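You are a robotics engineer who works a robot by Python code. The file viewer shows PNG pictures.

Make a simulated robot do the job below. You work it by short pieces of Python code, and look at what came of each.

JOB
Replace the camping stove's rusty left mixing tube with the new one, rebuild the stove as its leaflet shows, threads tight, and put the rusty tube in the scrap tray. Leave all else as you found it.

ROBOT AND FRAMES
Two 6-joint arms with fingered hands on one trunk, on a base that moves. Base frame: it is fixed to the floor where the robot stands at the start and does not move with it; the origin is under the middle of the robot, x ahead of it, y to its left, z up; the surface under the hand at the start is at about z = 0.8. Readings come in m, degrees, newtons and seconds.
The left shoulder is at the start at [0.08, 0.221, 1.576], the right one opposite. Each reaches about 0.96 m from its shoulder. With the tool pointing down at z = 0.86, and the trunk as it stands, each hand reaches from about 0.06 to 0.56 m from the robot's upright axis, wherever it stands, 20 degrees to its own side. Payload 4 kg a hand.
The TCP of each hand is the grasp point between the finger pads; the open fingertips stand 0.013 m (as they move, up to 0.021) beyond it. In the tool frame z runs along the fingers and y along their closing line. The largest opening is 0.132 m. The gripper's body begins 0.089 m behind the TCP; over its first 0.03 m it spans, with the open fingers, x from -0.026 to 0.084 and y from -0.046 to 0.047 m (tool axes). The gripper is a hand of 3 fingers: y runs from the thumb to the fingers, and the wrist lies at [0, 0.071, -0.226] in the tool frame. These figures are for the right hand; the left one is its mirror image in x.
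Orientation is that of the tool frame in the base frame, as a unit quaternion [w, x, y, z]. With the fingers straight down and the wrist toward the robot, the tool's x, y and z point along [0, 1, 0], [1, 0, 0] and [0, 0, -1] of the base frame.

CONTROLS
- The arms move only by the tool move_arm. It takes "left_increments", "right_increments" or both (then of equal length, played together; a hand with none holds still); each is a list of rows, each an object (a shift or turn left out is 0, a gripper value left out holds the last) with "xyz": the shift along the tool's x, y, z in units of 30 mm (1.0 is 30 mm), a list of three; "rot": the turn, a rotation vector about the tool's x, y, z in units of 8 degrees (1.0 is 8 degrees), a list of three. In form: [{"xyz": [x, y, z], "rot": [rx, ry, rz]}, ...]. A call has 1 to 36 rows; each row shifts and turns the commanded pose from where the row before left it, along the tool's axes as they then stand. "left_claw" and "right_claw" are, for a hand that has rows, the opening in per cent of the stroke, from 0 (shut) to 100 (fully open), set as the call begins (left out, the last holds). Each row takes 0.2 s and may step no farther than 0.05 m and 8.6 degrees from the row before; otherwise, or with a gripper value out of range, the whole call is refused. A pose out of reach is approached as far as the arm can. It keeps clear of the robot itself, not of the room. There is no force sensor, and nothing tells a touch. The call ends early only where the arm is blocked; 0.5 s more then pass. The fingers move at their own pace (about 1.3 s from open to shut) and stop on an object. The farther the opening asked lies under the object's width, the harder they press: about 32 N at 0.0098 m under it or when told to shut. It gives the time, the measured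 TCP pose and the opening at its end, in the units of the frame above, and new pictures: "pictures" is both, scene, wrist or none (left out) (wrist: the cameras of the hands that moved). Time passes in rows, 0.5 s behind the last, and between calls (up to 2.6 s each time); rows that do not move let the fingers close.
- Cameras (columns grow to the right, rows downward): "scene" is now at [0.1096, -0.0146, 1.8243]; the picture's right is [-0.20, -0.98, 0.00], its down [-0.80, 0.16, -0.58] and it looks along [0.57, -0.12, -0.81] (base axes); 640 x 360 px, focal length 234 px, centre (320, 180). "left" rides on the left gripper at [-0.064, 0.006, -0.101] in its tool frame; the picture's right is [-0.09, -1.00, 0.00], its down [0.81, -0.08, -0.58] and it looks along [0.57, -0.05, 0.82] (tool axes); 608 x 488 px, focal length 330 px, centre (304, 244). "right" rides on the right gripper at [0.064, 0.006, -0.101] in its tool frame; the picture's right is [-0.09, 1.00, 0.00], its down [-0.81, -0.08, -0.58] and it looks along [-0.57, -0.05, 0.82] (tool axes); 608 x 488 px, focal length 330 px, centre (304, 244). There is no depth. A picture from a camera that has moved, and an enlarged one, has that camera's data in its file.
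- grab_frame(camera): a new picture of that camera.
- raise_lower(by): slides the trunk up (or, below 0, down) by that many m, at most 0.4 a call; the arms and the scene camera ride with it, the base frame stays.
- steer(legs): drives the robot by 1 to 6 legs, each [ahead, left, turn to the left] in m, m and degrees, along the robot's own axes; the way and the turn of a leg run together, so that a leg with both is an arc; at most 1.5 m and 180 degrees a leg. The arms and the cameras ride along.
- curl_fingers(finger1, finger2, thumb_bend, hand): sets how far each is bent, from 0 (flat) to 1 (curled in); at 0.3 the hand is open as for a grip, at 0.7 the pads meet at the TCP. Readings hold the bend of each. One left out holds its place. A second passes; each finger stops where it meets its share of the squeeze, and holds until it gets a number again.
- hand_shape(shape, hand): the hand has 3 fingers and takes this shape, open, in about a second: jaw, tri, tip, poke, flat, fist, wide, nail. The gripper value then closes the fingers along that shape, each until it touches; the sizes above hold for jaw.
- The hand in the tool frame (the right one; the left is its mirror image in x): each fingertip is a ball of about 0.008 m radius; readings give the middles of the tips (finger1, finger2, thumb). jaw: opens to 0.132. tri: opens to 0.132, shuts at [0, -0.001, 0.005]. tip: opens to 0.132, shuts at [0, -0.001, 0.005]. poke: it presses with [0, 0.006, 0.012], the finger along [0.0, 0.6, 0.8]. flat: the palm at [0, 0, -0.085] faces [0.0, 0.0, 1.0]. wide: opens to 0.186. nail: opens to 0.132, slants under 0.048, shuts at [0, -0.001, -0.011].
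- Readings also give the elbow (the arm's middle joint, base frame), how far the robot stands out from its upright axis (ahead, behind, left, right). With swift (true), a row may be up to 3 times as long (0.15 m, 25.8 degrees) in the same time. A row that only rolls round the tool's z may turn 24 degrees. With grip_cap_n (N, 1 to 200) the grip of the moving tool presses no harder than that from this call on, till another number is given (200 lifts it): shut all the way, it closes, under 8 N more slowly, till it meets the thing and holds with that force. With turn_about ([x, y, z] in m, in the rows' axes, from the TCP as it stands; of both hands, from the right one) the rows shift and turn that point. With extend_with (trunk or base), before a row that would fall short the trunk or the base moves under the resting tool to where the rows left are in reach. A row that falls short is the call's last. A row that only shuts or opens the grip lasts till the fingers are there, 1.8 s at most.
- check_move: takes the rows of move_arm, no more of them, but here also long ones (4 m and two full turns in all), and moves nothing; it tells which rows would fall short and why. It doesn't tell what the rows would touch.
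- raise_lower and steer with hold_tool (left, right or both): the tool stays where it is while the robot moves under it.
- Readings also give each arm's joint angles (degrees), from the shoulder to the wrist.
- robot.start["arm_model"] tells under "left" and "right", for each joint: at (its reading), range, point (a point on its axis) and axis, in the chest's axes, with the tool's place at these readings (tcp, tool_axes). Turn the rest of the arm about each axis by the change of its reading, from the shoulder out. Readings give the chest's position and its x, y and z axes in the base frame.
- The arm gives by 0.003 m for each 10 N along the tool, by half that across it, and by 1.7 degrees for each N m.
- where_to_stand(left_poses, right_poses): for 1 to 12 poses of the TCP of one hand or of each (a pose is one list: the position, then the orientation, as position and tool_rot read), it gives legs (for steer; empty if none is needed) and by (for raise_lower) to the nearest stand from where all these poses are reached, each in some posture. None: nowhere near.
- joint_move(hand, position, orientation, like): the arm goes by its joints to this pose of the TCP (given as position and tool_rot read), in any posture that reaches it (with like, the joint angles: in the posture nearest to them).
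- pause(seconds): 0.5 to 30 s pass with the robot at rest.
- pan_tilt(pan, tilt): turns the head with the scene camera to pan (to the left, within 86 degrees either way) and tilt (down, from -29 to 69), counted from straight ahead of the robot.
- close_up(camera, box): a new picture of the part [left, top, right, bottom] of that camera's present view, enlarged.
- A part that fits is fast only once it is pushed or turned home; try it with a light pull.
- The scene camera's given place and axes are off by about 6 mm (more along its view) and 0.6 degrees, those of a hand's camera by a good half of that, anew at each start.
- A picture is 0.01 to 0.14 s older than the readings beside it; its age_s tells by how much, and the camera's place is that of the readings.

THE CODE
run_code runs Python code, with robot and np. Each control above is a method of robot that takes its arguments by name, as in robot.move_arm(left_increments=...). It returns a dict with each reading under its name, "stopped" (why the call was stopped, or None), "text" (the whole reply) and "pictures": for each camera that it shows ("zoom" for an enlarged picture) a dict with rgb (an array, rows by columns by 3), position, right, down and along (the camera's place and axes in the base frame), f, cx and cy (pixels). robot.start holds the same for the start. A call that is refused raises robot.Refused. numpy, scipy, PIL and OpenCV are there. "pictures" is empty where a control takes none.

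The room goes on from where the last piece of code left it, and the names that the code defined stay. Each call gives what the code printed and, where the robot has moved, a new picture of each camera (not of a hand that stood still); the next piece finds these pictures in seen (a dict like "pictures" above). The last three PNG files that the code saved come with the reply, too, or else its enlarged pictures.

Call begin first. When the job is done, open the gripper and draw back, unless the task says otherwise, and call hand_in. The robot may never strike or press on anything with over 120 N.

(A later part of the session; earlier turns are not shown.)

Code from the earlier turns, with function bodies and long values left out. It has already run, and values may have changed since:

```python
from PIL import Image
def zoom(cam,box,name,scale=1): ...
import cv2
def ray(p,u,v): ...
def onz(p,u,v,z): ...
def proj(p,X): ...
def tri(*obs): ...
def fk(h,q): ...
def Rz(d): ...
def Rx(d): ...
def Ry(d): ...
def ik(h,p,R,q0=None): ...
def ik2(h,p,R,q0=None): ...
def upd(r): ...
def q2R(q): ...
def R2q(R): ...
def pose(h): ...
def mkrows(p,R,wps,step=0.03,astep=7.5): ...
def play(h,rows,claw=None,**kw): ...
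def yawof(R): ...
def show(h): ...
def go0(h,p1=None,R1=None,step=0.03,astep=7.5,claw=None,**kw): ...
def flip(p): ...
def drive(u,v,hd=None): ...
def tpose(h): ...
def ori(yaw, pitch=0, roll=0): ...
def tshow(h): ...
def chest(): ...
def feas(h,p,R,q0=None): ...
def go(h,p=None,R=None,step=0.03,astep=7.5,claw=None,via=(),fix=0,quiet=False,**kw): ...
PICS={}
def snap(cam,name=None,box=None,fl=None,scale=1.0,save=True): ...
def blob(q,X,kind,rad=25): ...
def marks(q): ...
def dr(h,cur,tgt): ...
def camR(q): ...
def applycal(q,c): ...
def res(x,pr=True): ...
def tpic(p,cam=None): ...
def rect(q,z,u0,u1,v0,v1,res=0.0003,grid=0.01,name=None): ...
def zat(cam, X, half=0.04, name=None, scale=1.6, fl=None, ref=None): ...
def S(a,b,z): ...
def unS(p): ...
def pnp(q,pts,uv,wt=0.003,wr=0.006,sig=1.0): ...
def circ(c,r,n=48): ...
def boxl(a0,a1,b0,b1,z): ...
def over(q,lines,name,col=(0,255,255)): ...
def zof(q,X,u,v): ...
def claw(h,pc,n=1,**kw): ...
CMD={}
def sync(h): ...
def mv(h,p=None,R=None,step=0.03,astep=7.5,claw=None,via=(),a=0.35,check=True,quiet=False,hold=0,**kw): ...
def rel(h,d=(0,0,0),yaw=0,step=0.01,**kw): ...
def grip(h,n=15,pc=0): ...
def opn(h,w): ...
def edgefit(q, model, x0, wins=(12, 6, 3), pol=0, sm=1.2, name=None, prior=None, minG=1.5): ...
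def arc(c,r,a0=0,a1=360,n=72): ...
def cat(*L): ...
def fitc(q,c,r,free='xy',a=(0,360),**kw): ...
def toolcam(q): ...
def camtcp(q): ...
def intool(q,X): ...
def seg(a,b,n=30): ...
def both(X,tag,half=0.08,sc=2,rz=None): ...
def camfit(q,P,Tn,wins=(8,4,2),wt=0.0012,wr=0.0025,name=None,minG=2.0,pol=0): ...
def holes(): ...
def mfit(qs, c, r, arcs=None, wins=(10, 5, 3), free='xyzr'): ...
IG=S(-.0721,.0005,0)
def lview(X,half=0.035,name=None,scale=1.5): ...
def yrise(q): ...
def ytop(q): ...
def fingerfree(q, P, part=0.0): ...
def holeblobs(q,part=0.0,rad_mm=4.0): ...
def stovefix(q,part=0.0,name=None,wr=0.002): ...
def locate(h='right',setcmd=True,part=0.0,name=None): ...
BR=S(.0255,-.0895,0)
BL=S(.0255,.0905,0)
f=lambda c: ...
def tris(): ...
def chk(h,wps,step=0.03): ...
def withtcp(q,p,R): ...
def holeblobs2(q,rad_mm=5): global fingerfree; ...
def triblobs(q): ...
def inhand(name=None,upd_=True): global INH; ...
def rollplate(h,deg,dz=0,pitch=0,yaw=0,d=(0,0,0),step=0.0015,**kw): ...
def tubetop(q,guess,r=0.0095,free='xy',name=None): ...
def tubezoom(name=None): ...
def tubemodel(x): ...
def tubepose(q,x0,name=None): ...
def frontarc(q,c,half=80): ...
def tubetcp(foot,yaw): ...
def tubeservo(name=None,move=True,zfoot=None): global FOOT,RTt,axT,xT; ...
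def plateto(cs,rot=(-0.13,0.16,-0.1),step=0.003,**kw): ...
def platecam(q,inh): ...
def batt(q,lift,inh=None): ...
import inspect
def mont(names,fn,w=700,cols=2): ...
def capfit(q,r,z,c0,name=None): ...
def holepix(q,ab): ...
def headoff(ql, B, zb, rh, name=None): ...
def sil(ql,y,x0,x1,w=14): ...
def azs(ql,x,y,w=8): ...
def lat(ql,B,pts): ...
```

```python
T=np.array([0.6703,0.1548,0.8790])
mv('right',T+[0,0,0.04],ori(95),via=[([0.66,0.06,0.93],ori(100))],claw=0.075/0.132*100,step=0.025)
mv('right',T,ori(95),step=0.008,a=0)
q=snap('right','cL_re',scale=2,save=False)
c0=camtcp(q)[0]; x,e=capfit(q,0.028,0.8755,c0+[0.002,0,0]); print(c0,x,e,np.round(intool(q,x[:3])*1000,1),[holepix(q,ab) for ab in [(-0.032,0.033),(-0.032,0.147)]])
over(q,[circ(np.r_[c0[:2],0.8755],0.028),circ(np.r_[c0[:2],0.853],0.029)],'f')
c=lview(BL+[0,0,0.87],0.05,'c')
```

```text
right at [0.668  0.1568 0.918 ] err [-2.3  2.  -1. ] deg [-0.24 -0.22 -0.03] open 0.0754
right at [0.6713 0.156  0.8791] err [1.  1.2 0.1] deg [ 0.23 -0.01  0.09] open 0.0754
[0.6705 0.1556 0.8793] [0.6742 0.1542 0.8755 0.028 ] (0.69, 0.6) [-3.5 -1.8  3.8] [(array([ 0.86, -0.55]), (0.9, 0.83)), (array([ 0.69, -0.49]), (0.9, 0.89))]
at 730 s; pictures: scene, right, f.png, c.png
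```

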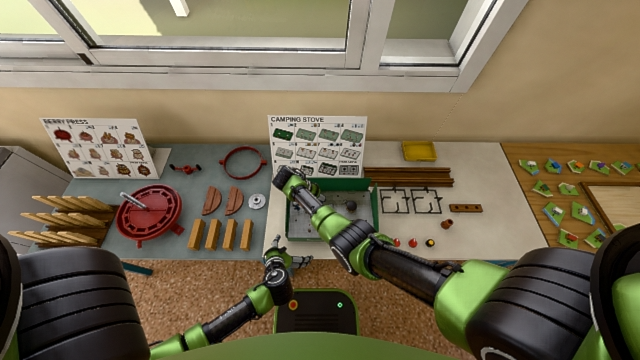

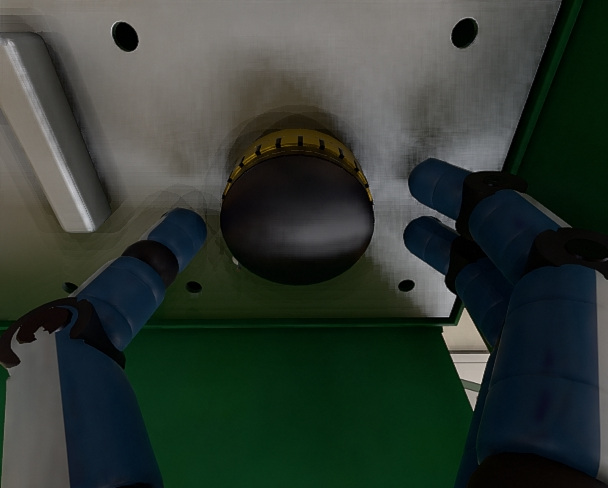

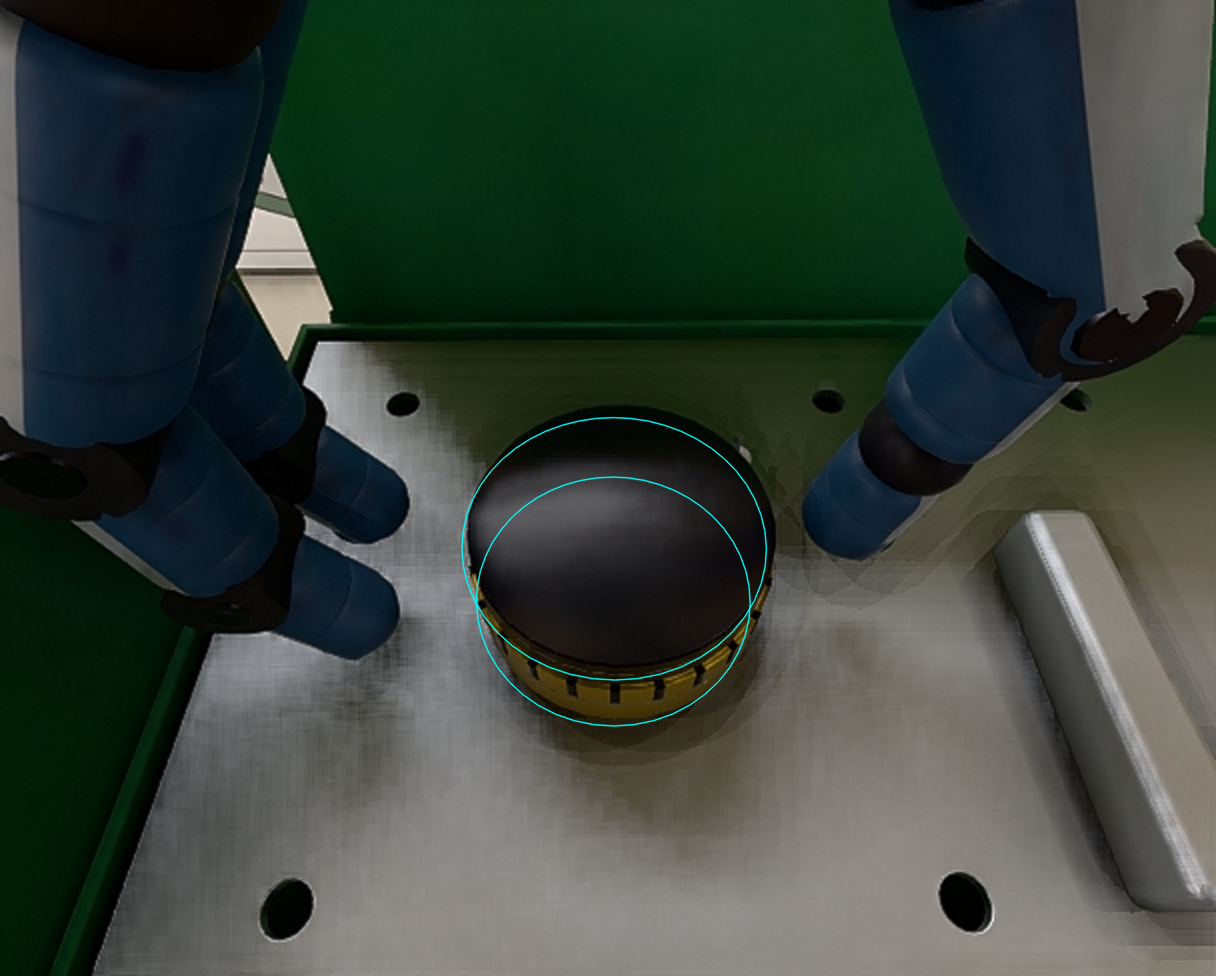

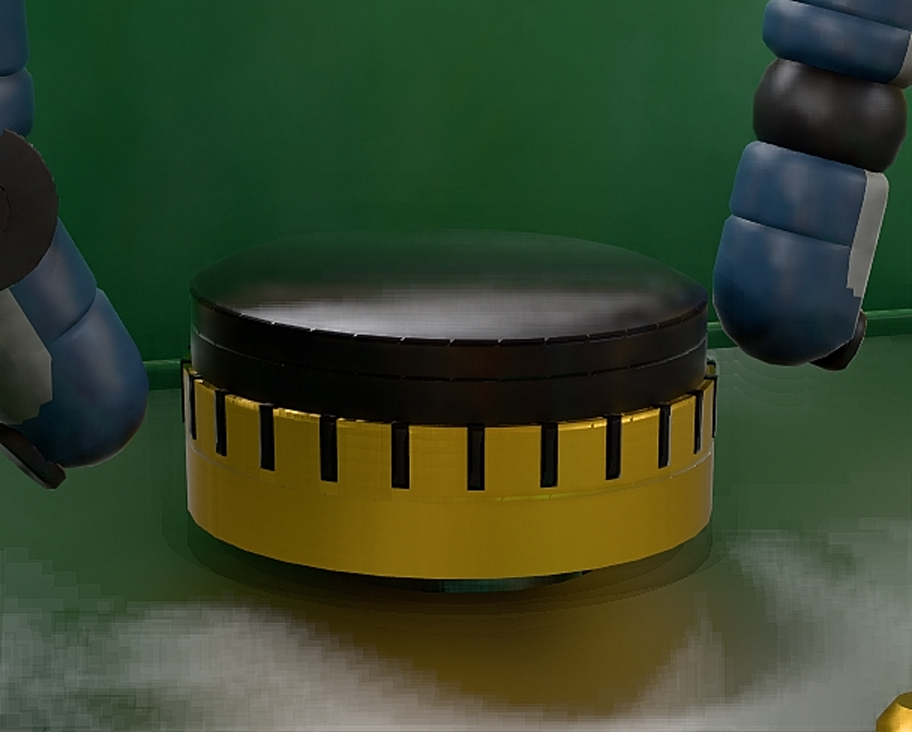

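```python
rel('right',[0.0008,-0.002,0],step=0.002)
q=snap('right','cL_re',scale=2,save=False)
c0=camtcp(q)[0]; x,e=capfit(q,0.028,0.8755,c0+[0.002,0,0]); print(c0,x,e,np.round(intool(q,x[:3])*1000,1))
grip('right',15)
a=lview(BL+[0,0,0.872],0.05,'a')
rel('right',[0,0,0.012],step=0.003)
b=lview(BL+[0,0,0.872],0.05,'b')
```

```text
right at [0.6717 0.1519 0.8797] err [ 0.6 -0.9  0.7] deg [ 0.23 -0.01  0.09] open 0.0754
[0.6727 0.1522 0.8789] [0.6754 0.1535 0.8755 0.028 ] (0.8, 0.65) [-2.8  1.   3.4]
right grip open 0.0481 [0.55, 0.56, 0.55] [[0.0116, 0.0322, 0.0046], [-0.0121, 0.0322, 0.0051], [0.0003, -0.0327, 0.004]]
right at [0.6721 0.1528 0.8914] err [ 1.  -0.   0.4] deg [ 0.23 -0.01  0.09] open 0.0479
at 735 s; pictures: scene, right, a.png, b.png
```

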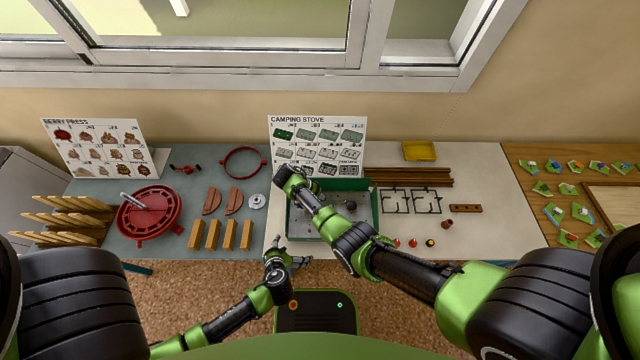

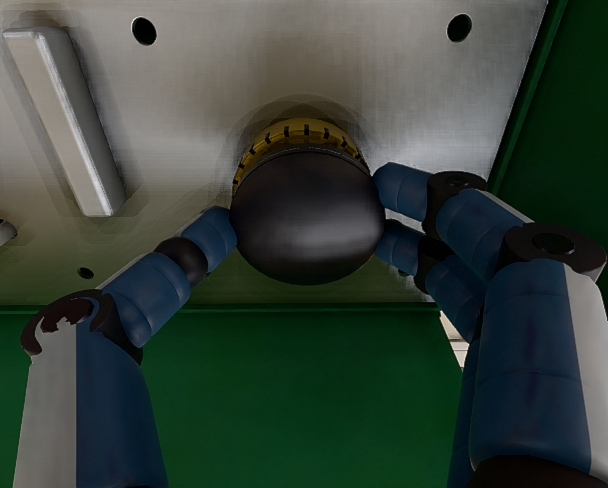

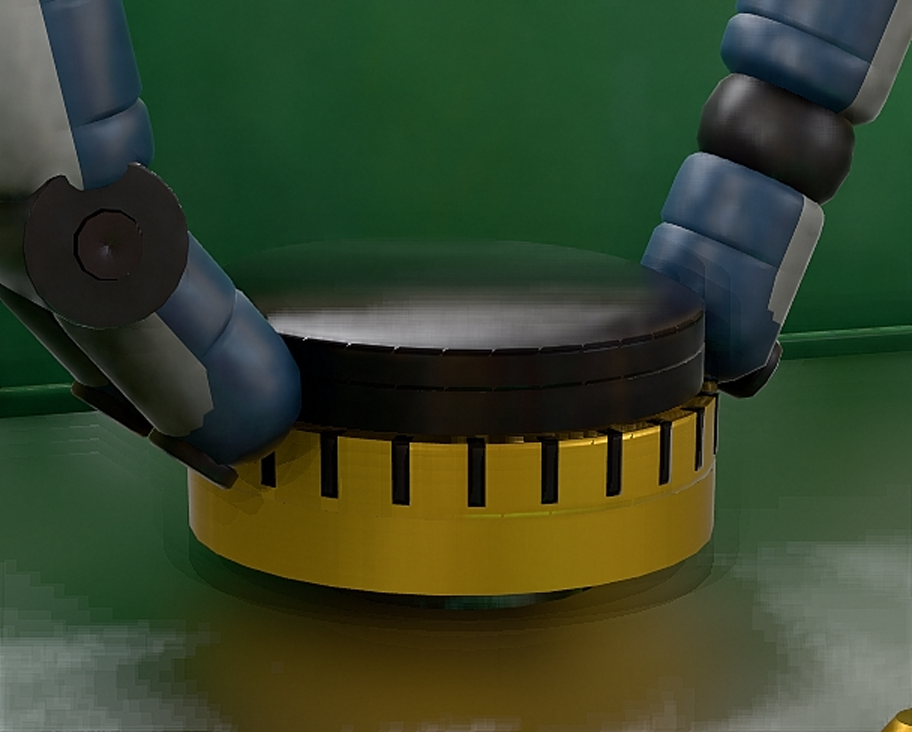

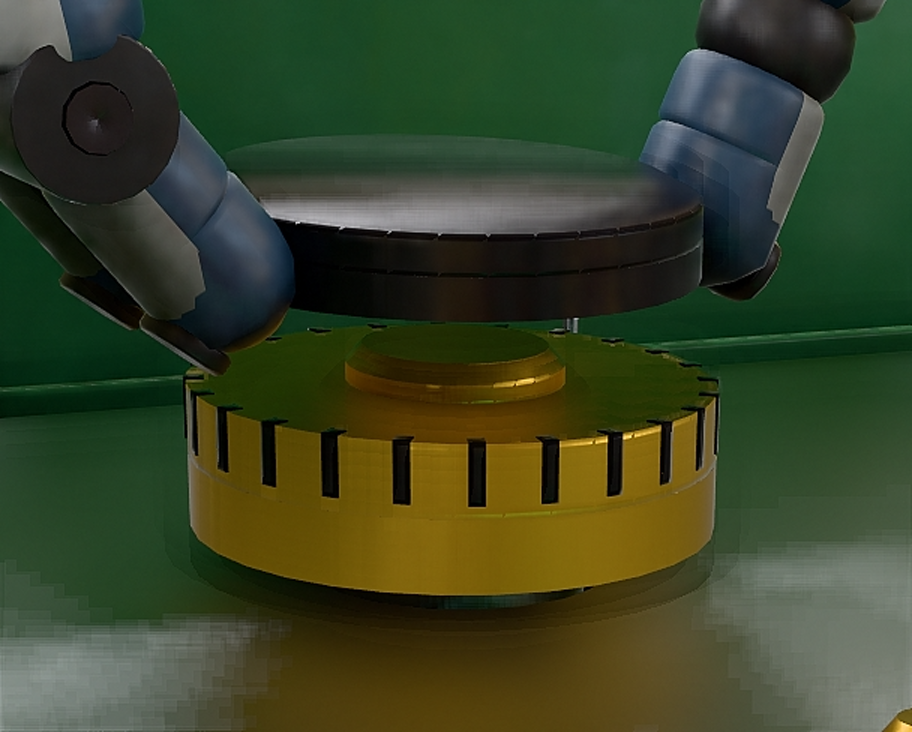

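```python
rel('right',[0,-0.0006,-0.0128],step=0.002)
a=lview(BL+[0,0,0.872],0.05,'a')
opn('right',0.075)
rel('right',[0,0,0.045],step=0.012)
b=lview(BL+[0,0,0.872],0.05,'cL_set_l')
q=snap('right','cL_set',scale=2)
```

```text
right at [0.6733 0.153  0.8791] err [2.2 0.8 0.9] deg [ 0.23 -0.01  0.09] open 0.0479
right open 0.074
right at [0.6738 0.1528 0.924 ] err [2.7 0.6 0.8] deg [ 0.23 -0.01  0.09] open 0.0744
at 740 s; pictures: scene, right, a.png, cL_set_l.png, cL_set.png
```

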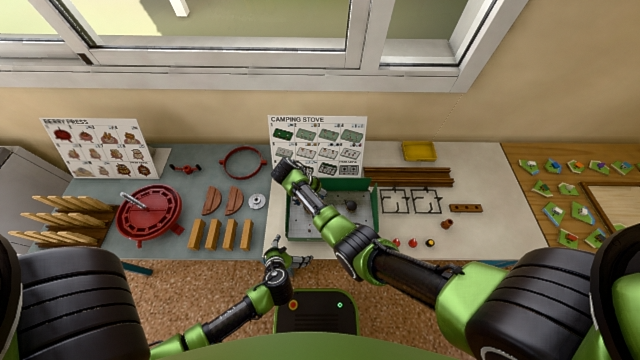

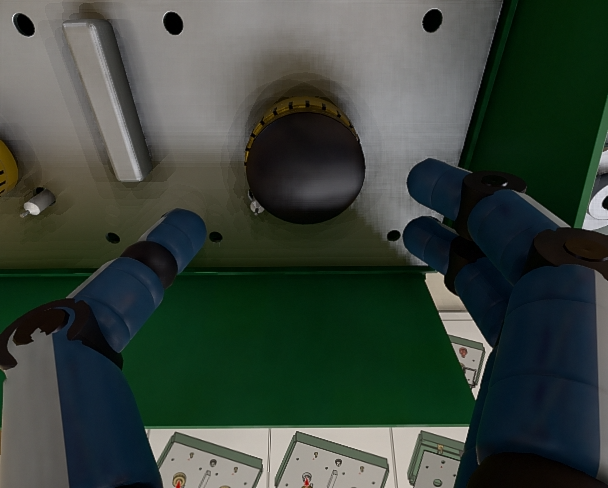

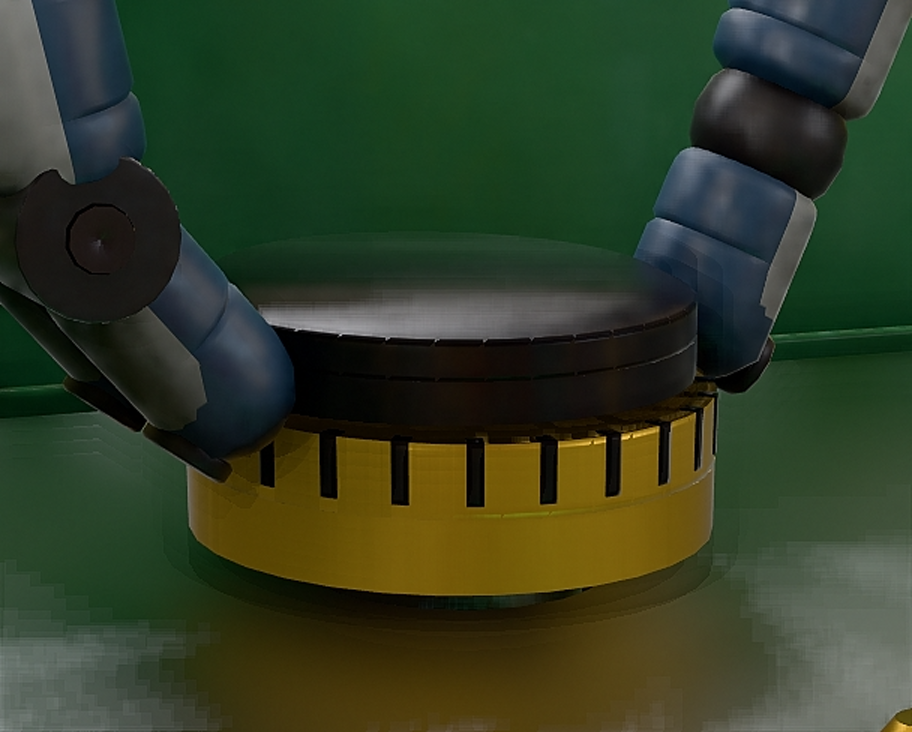

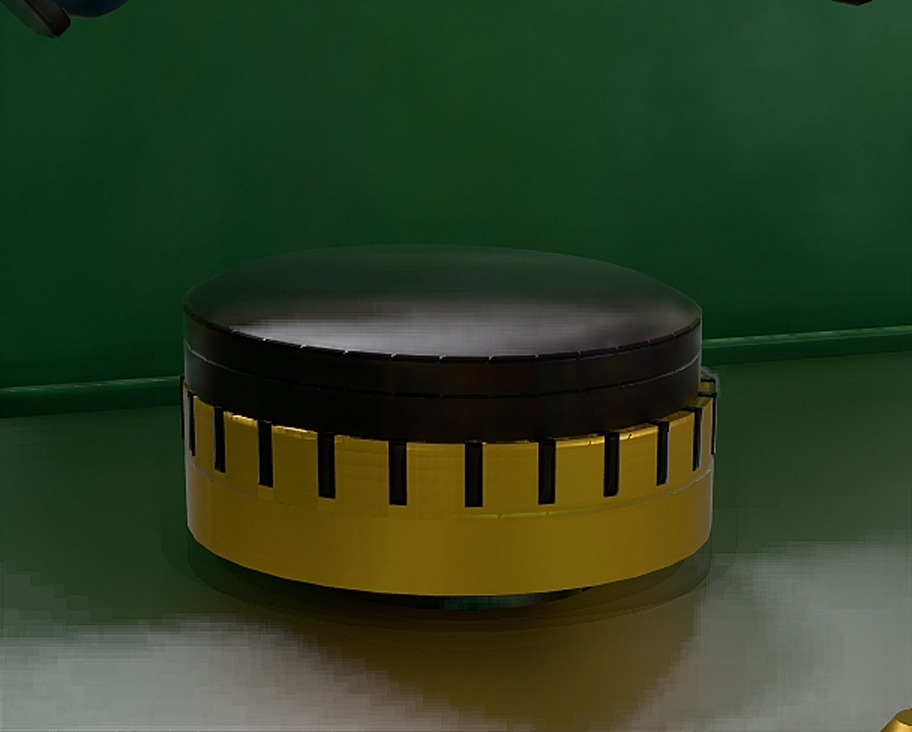

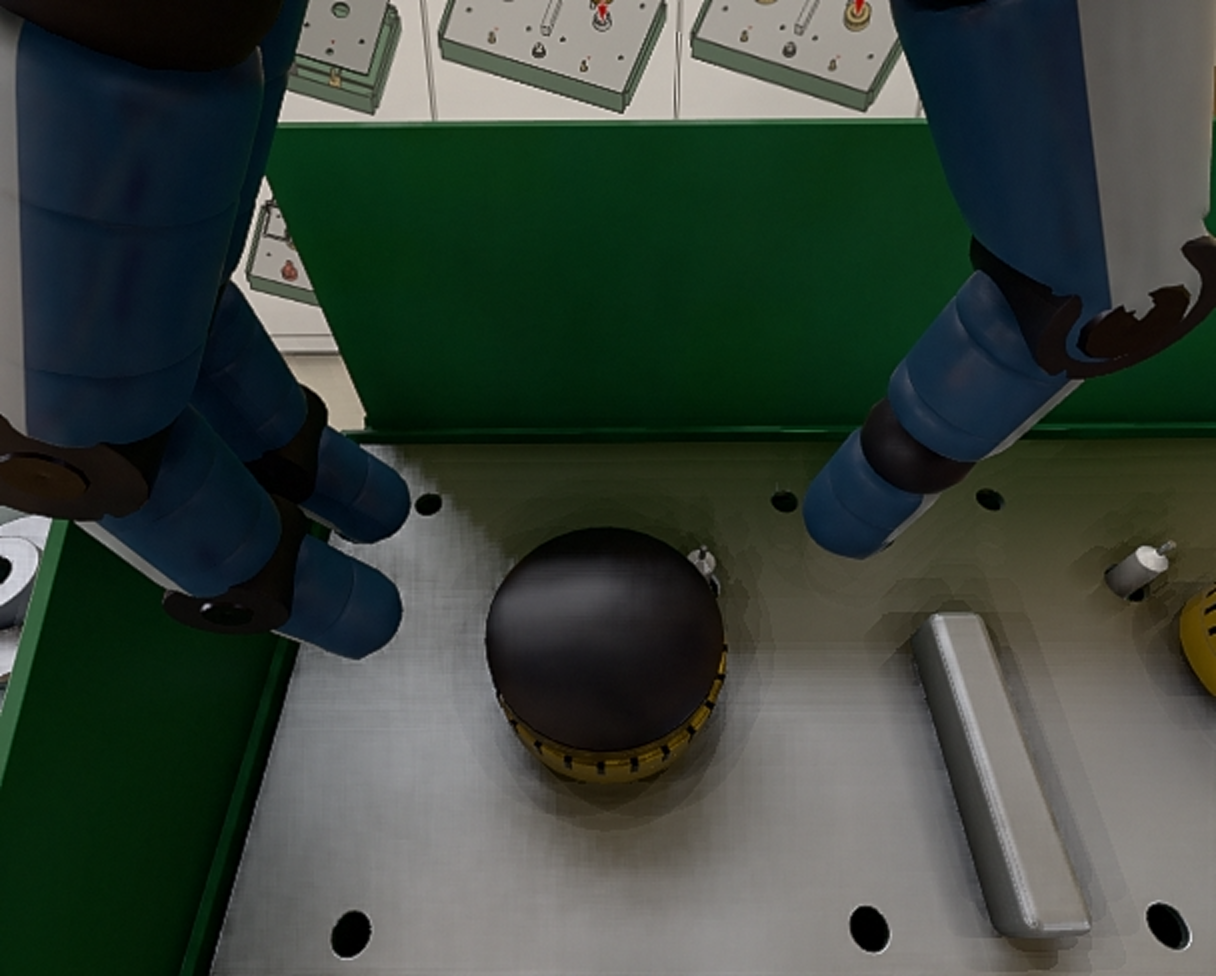

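```python
for n in ['ig_grip','ig_12','ig_27','ig_down','ig_rel','ig_a','ig_b']:
    p,R=camtcp(PICS[n]); print(n,PICS[n]['cam'],p,round(yawof(R),2),PICS[n]['rgb'].shape)
P=np.array([0.5296,-0.3494,0.8175])
W=[([0.63,0.06,0.96],ori(100)),([0.60,-0.05,0.99],ori(103)),([0.58,-0.25,0.99],ori(103)),([0.54,-0.3494,0.92],ori(95)),(P+[0,0,0.035],ori(90))]
for w in W: print(feas('right',*w))
mv('right',*W[-1],via=W[:-1],claw=0.042/0.132*100)
q=snap('right','ig_hov',scale=2,save=False)
mont(['ig_grip','ig_12','ig_rel','ig_hov'],'m1')
mont(['ig0','ig1','ig_12_l','ig_27_l'],'m2')
```

```text
ig_grip right [0.5724 0.0638 0.8704] 89.95 (976, 1216, 3)
ig_12 right [0.5721 0.0636 0.8822] 89.9 (976, 1216, 3)
ig_27 right [0.5731 0.0643 0.8984] 89.96 (976, 1216, 3)
ig_down right [ 0.5292 -0.3505  0.8192] 89.95 (732, 912, 3)
ig_rel right [ 0.53   -0.3508  0.8189] 89.98 (732, 912, 3)
ig_a right [0.5727 0.0637 0.8656] 75.01 (586, 730, 3)
ig_b right [0.572  0.0641 0.8648] 86.01 (586, 730, 3)
(array([ -31.,    8.,   89.,  -39., -109.,  -78.]), 0.0)
(array([ -19.,   -4.,  107.,  -41., -105.,  -94.]), 0.0)
(array([  15.,   -8.,  112.,  -35.,  -84., -120.]), 0.0)
(array([  33.,   -7.,   99.,  -33.,  -69., -122.]), 0.0)
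(array([  33.,   -5.,   86.,  -38.,  -62., -110.]), 0.0)
right at [ 0.5304 -0.3479  0.8526] err [0.8 1.5 0.1] deg [0.26 0.32 0.01] open 0.0426
at 745 s; pictures: scene, right, m1.png, m2.png
```

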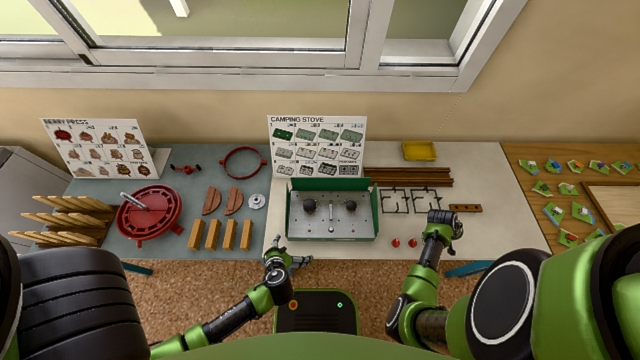

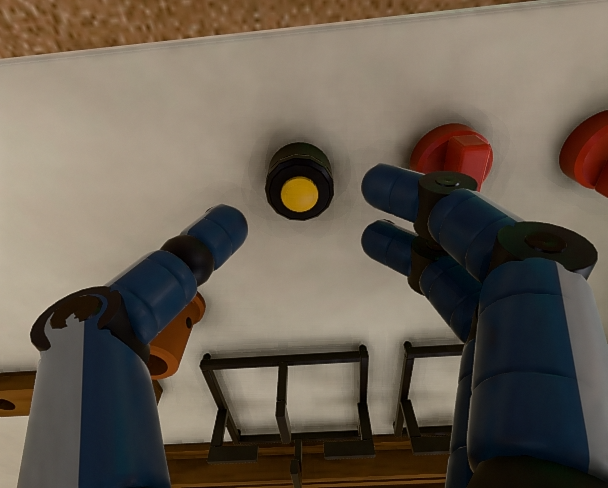

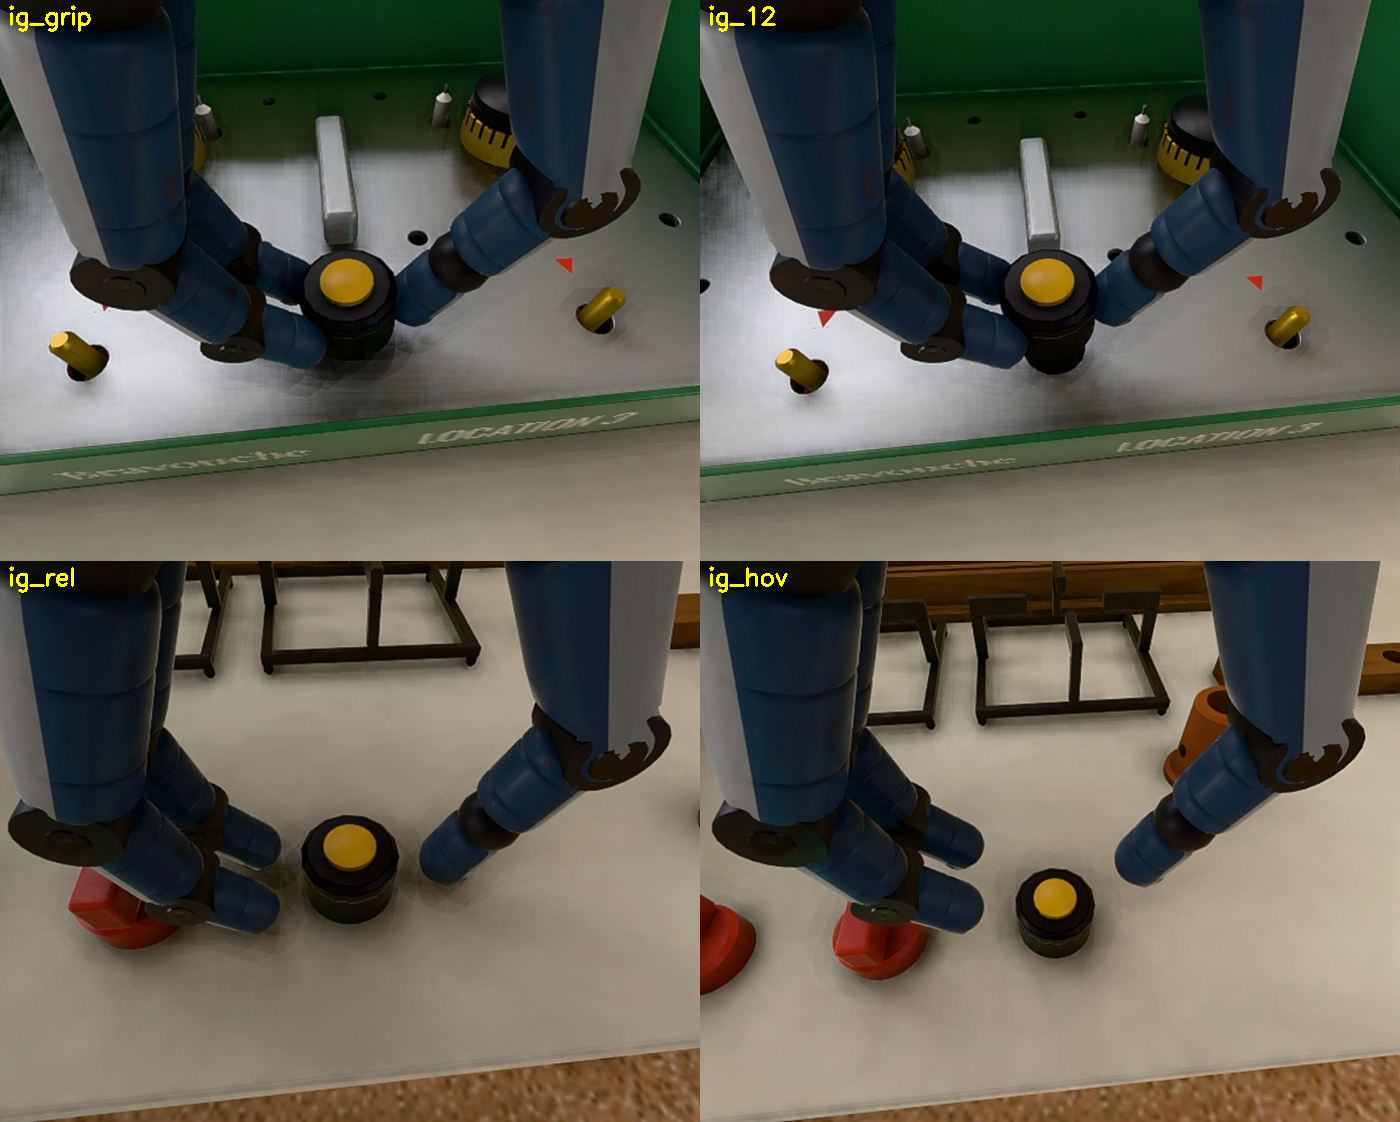

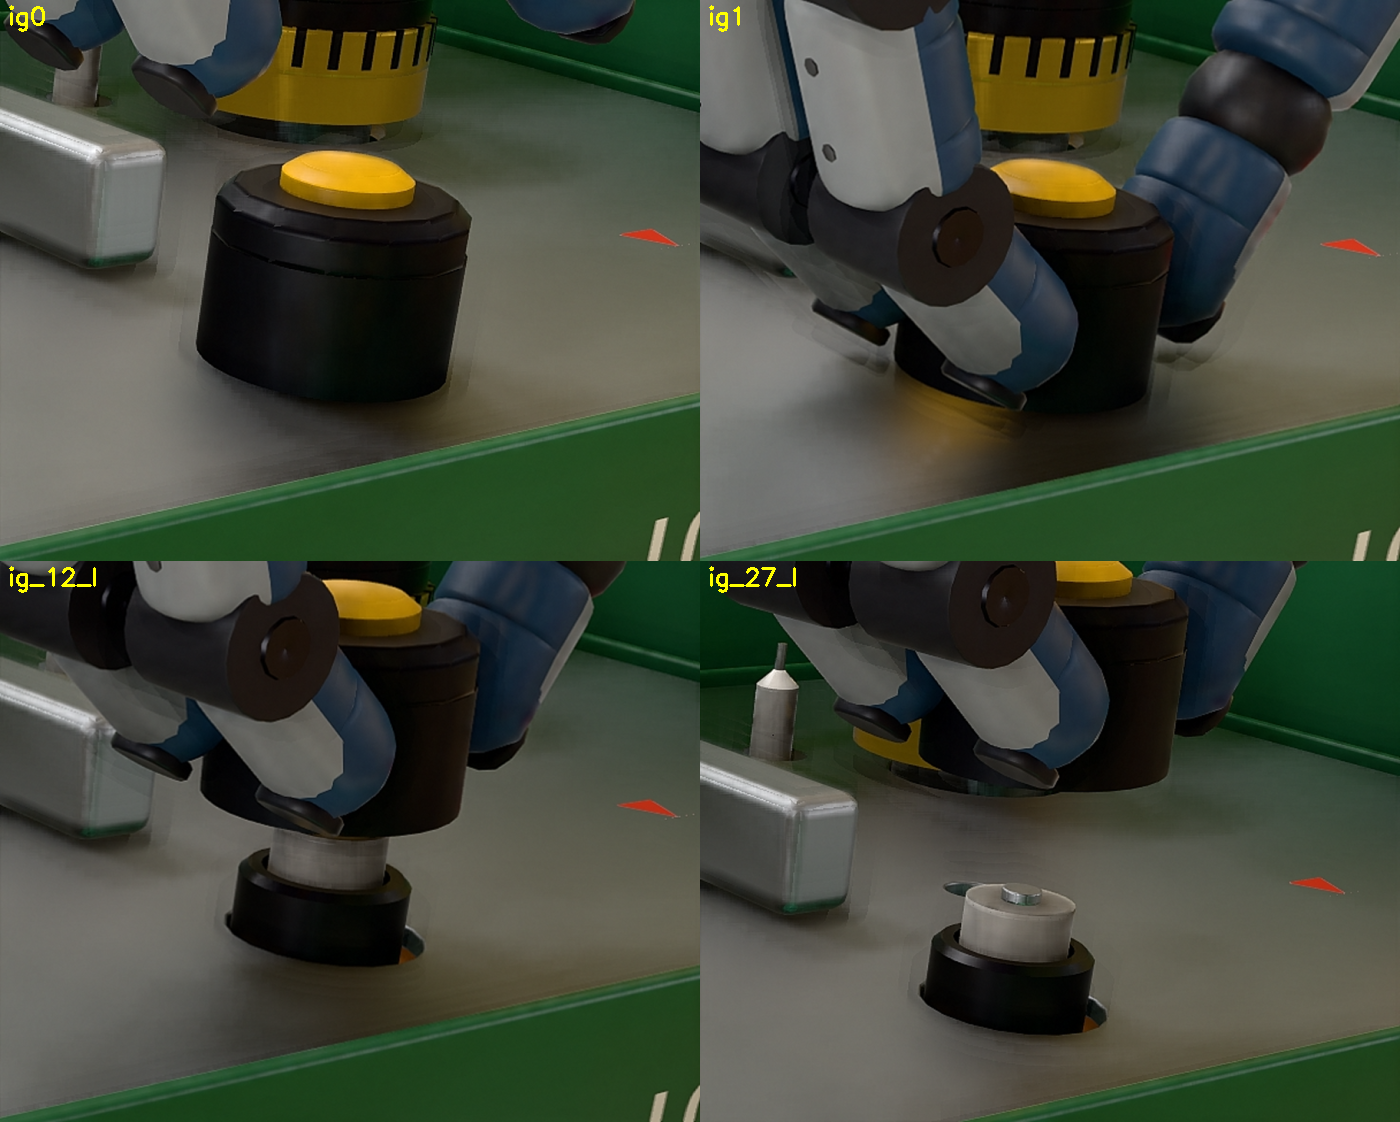

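```python
def ybtn(q,z,c0,rad=70):
    b=blob(q,np.r_[c0[:2],z],'Y',rad); X=onz(q,b[0],b[1],z); return X,np.round(intool(q,X)*1000,1),b[2]
for n,z in [('ig_grip',0.8767+0.0005),('ig_rel',0.824),('ig_hov',0.824)]:
    qq=PICS[n]; print(n,ybtn(qq,z,camtcp(qq)[0]))
X=ybtn(q,0.824,camtcp(q)[0])[0]
d=X-camtcp(q)[0]; d[2]=0
mv('right',np.r_[(CMD['right'][0]+d*0.8)[:2],0.826],ori(90),step=0.008,a=0)
q=snap('right','a',scale=2,save=False); print(ybtn(q,0.824,camtcp(q)[0]),camtcp(q)[0])
X=ybtn(q,0.824,camtcp(q)[0])[0]; d=X-camtcp(q)[0]; d[2]=0
mv('right',np.r_[(CMD['right'][0]+d*0.6)[:2],0.8170],ori(90),step=0.004,a=0)
q=snap('right','a',scale=2); print(ybtn(q,0.824,camtcp(q)[0]),camtcp(q)[0])
```

```text
ig_grip (array([0.5749, 0.0657, 0.8772]), array([-2.5,  1.9, -6.8]), np.int32(5457))
ig_rel (array([ 0.5321, -0.3497,  0.824 ]), array([-2.1,  1. , -5.1]), np.int32(2875))
ig_hov (array([ 0.5324, -0.3499,  0.824 ]), array([-1.5, -1.1, 29.1]), np.int32(3828))
right at [ 0.5325 -0.3498  0.8258] err [ 1.5 -0.2 -0.2] deg [-0.13 -0.22  0.01] open 0.0426
(array([ 0.5315, -0.3496,  0.824 ]), array([1.1, 0.7, 0.9]), np.int32(5009)) [ 0.5325 -0.3504  0.8249]
right at [ 0.5314 -0.3489  0.8162] err [ 1.1  0.2 -0.8] deg [-0.14 -0.33  0.01] open 0.0426
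(array([ 0.5318, -0.3492,  0.824 ]), array([-0.3,  0.2, -7.2]), np.int32(5472)) [ 0.5315 -0.3493  0.8168]
at 748 s; pictures: scene, right, a.png
```

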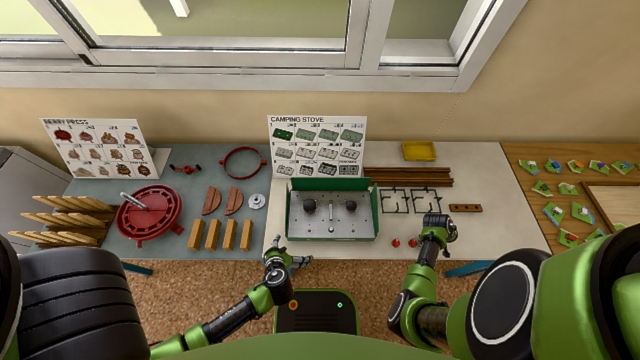

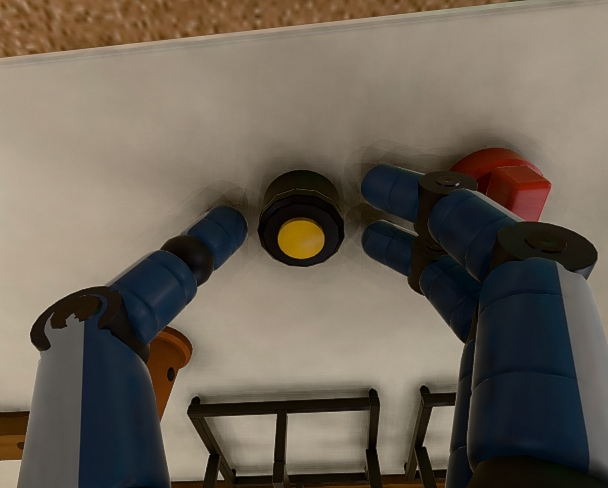

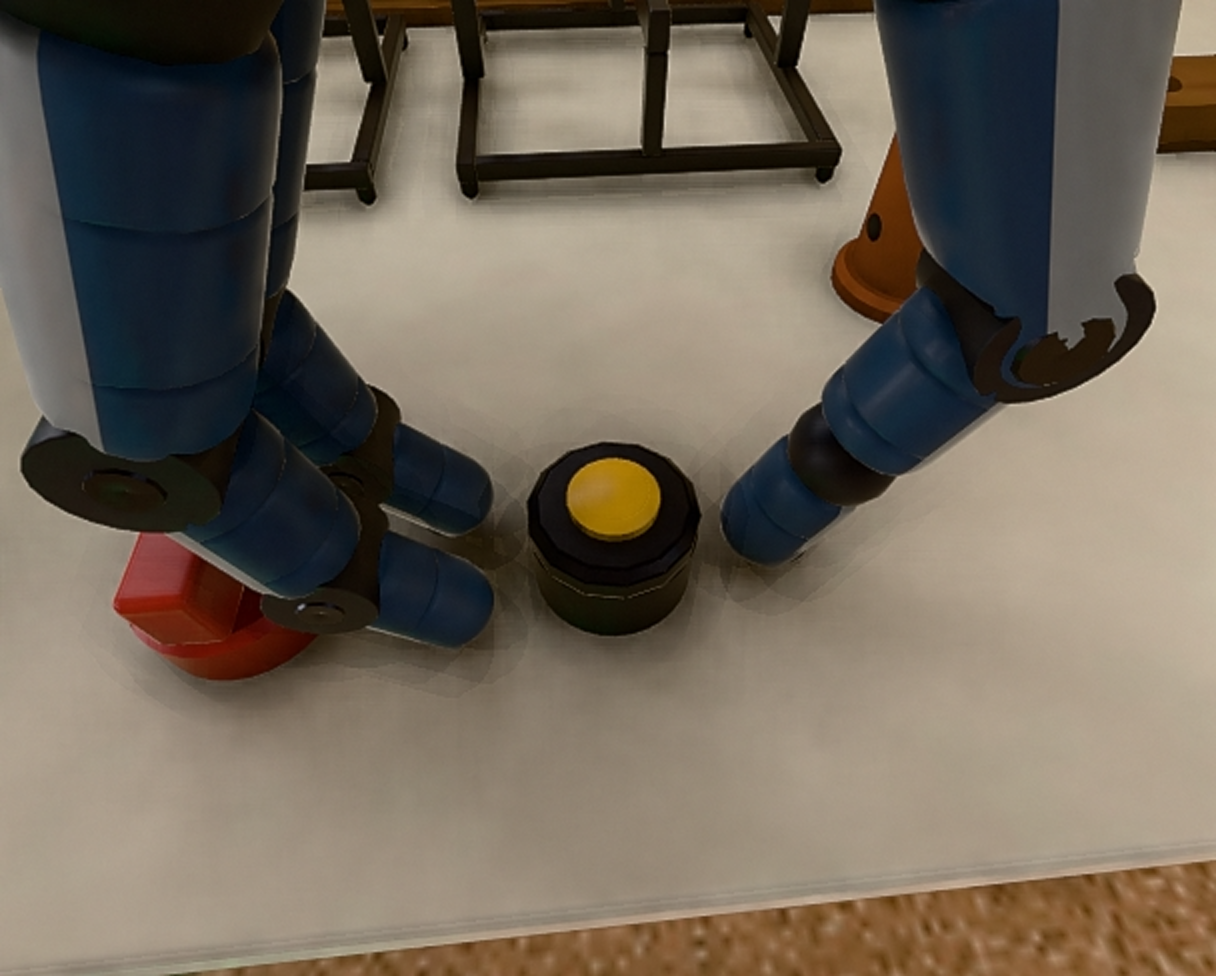

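```python
grip('right',20)
rel('right',[0,0,0.03],step=0.006)
q=snap('right','ig_up',scale=2); p,R=camtcp(q); print(ybtn(q,p[2]+0.0072,p))
W=[([0.54,-0.3494,0.92],ori(95)),([0.57,-0.25,0.98],ori(103)),([0.57,-0.05,0.98],ori(105)),(IG+[0,0,0.93],ori(105))]
for w in W: print(feas('right',*w))
for y in (75,90,120,150,160): print(y,feas('right',IG+[0,0,0.89],ori(y)),feas('right',IG+[0,0,0.866],ori(y)))
mv('right',*W[-1],via=W[:-1])
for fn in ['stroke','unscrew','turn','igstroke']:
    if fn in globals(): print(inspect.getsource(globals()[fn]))
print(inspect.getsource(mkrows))
```

```text
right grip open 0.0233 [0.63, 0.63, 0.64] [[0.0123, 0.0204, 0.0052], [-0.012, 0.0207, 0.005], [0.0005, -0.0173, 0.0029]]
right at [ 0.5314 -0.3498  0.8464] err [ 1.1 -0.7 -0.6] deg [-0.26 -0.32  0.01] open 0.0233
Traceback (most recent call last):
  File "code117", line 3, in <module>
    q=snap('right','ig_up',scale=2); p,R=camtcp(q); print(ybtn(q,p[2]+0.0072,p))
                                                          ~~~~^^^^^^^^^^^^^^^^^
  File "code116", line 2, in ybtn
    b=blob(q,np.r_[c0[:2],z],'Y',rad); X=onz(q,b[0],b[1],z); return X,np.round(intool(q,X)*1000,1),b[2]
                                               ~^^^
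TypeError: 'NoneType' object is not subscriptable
at 751 s; pictures: scene, right, ig_up.png
```

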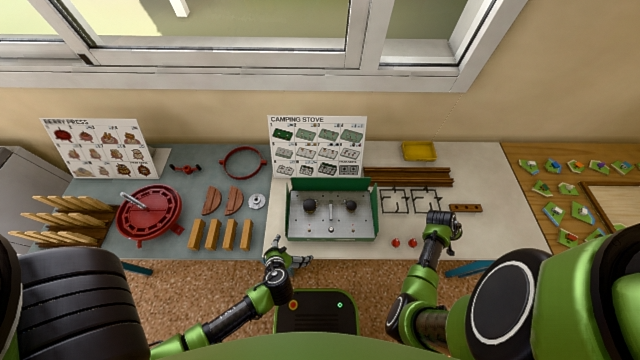

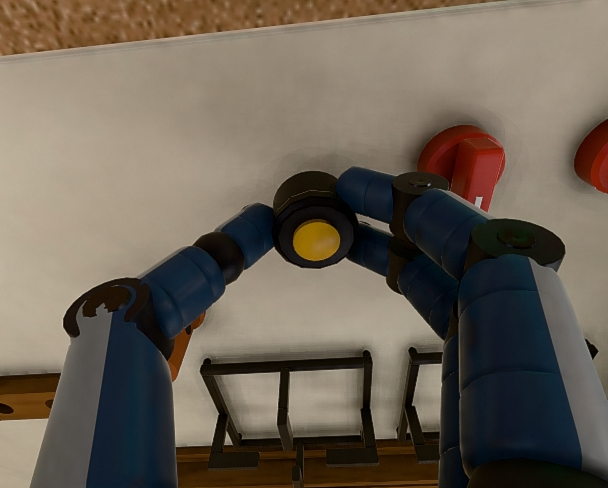

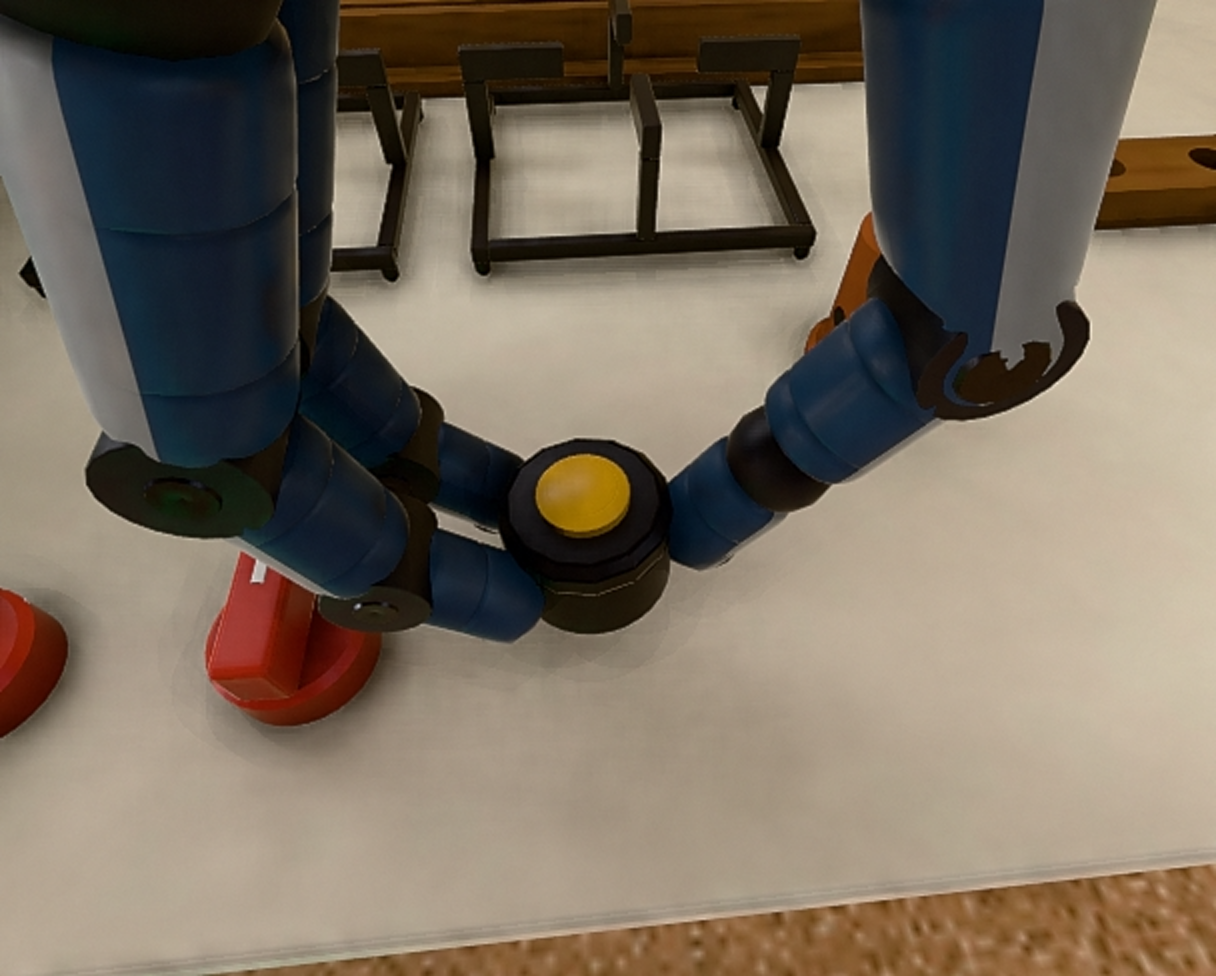

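```python
def tarc(c,ax,r,a0,a1,n=40):
    ax=ax/np.linalg.norm(ax); e1=np.array([1.,0,0]); e1=e1-ax*(e1@ax); e1/=np.linalg.norm(e1); e2=np.cross(ax,e1)
    t=np.radians(np.linspace(a0,a1,n)); return c+r*(np.outer(np.cos(t),e1)+np.outer(np.sin(t),e2)), -np.outer(np.sin(t),e1)+np.outer(np.cos(t),e2)
def igmodel(x,rb=0.0072,rc=0.0148,H=0.023):
    c=np.array(x[:3]); ax=np.array([x[3]/0.023,x[4]/0.023,1.]); ax/=np.linalg.norm(ax)   # tool z = down; c = bottom centre
    return cat(tarc(c,ax,rc,-55,70),tarc(c-ax*H,ax,rb,90,270),tarc(c-ax*(H-0.0015),ax,rb,-70,70))
for n,x0 in [('a',[0,0,0.0163,0,0]),('ig_up',[0,0.0035,0.016,0,-0.0013]),('ig_12',[-0.001,0.001,0.0163,0,0])]:
    qt=toolcam(PICS[n]); x,e=edgefit(qt,igmodel,x0,wins=(10,5,3),name='f_'+n,prior=[0.003,0.003,0.0005,0.001,0.003]); print(n,np.round(x*1000,2),e)
a=np.hstack([np.array(Image.open('f_'+n+'.png'))[400:680,460:760] for n in ['a','ig_up','ig_12']])
Image.fromarray(cv2.resize(a,None,fx=1.6,fy=1.6)).save('m1.png')
```

```text
a [ 3.19  0.54  9.75  0.19 -0.03] (0.35, 0.9)
ig_up [ 3.01  4.26  8.59  0.42 -1.41] (0.38, 0.9)
ig_12 [ 2.02  1.37  8.79  0.15 -0.83] (0.48, 0.78)
at 751 s; pictures: f_ig_up.png, f_ig_12.png, m1.png
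```

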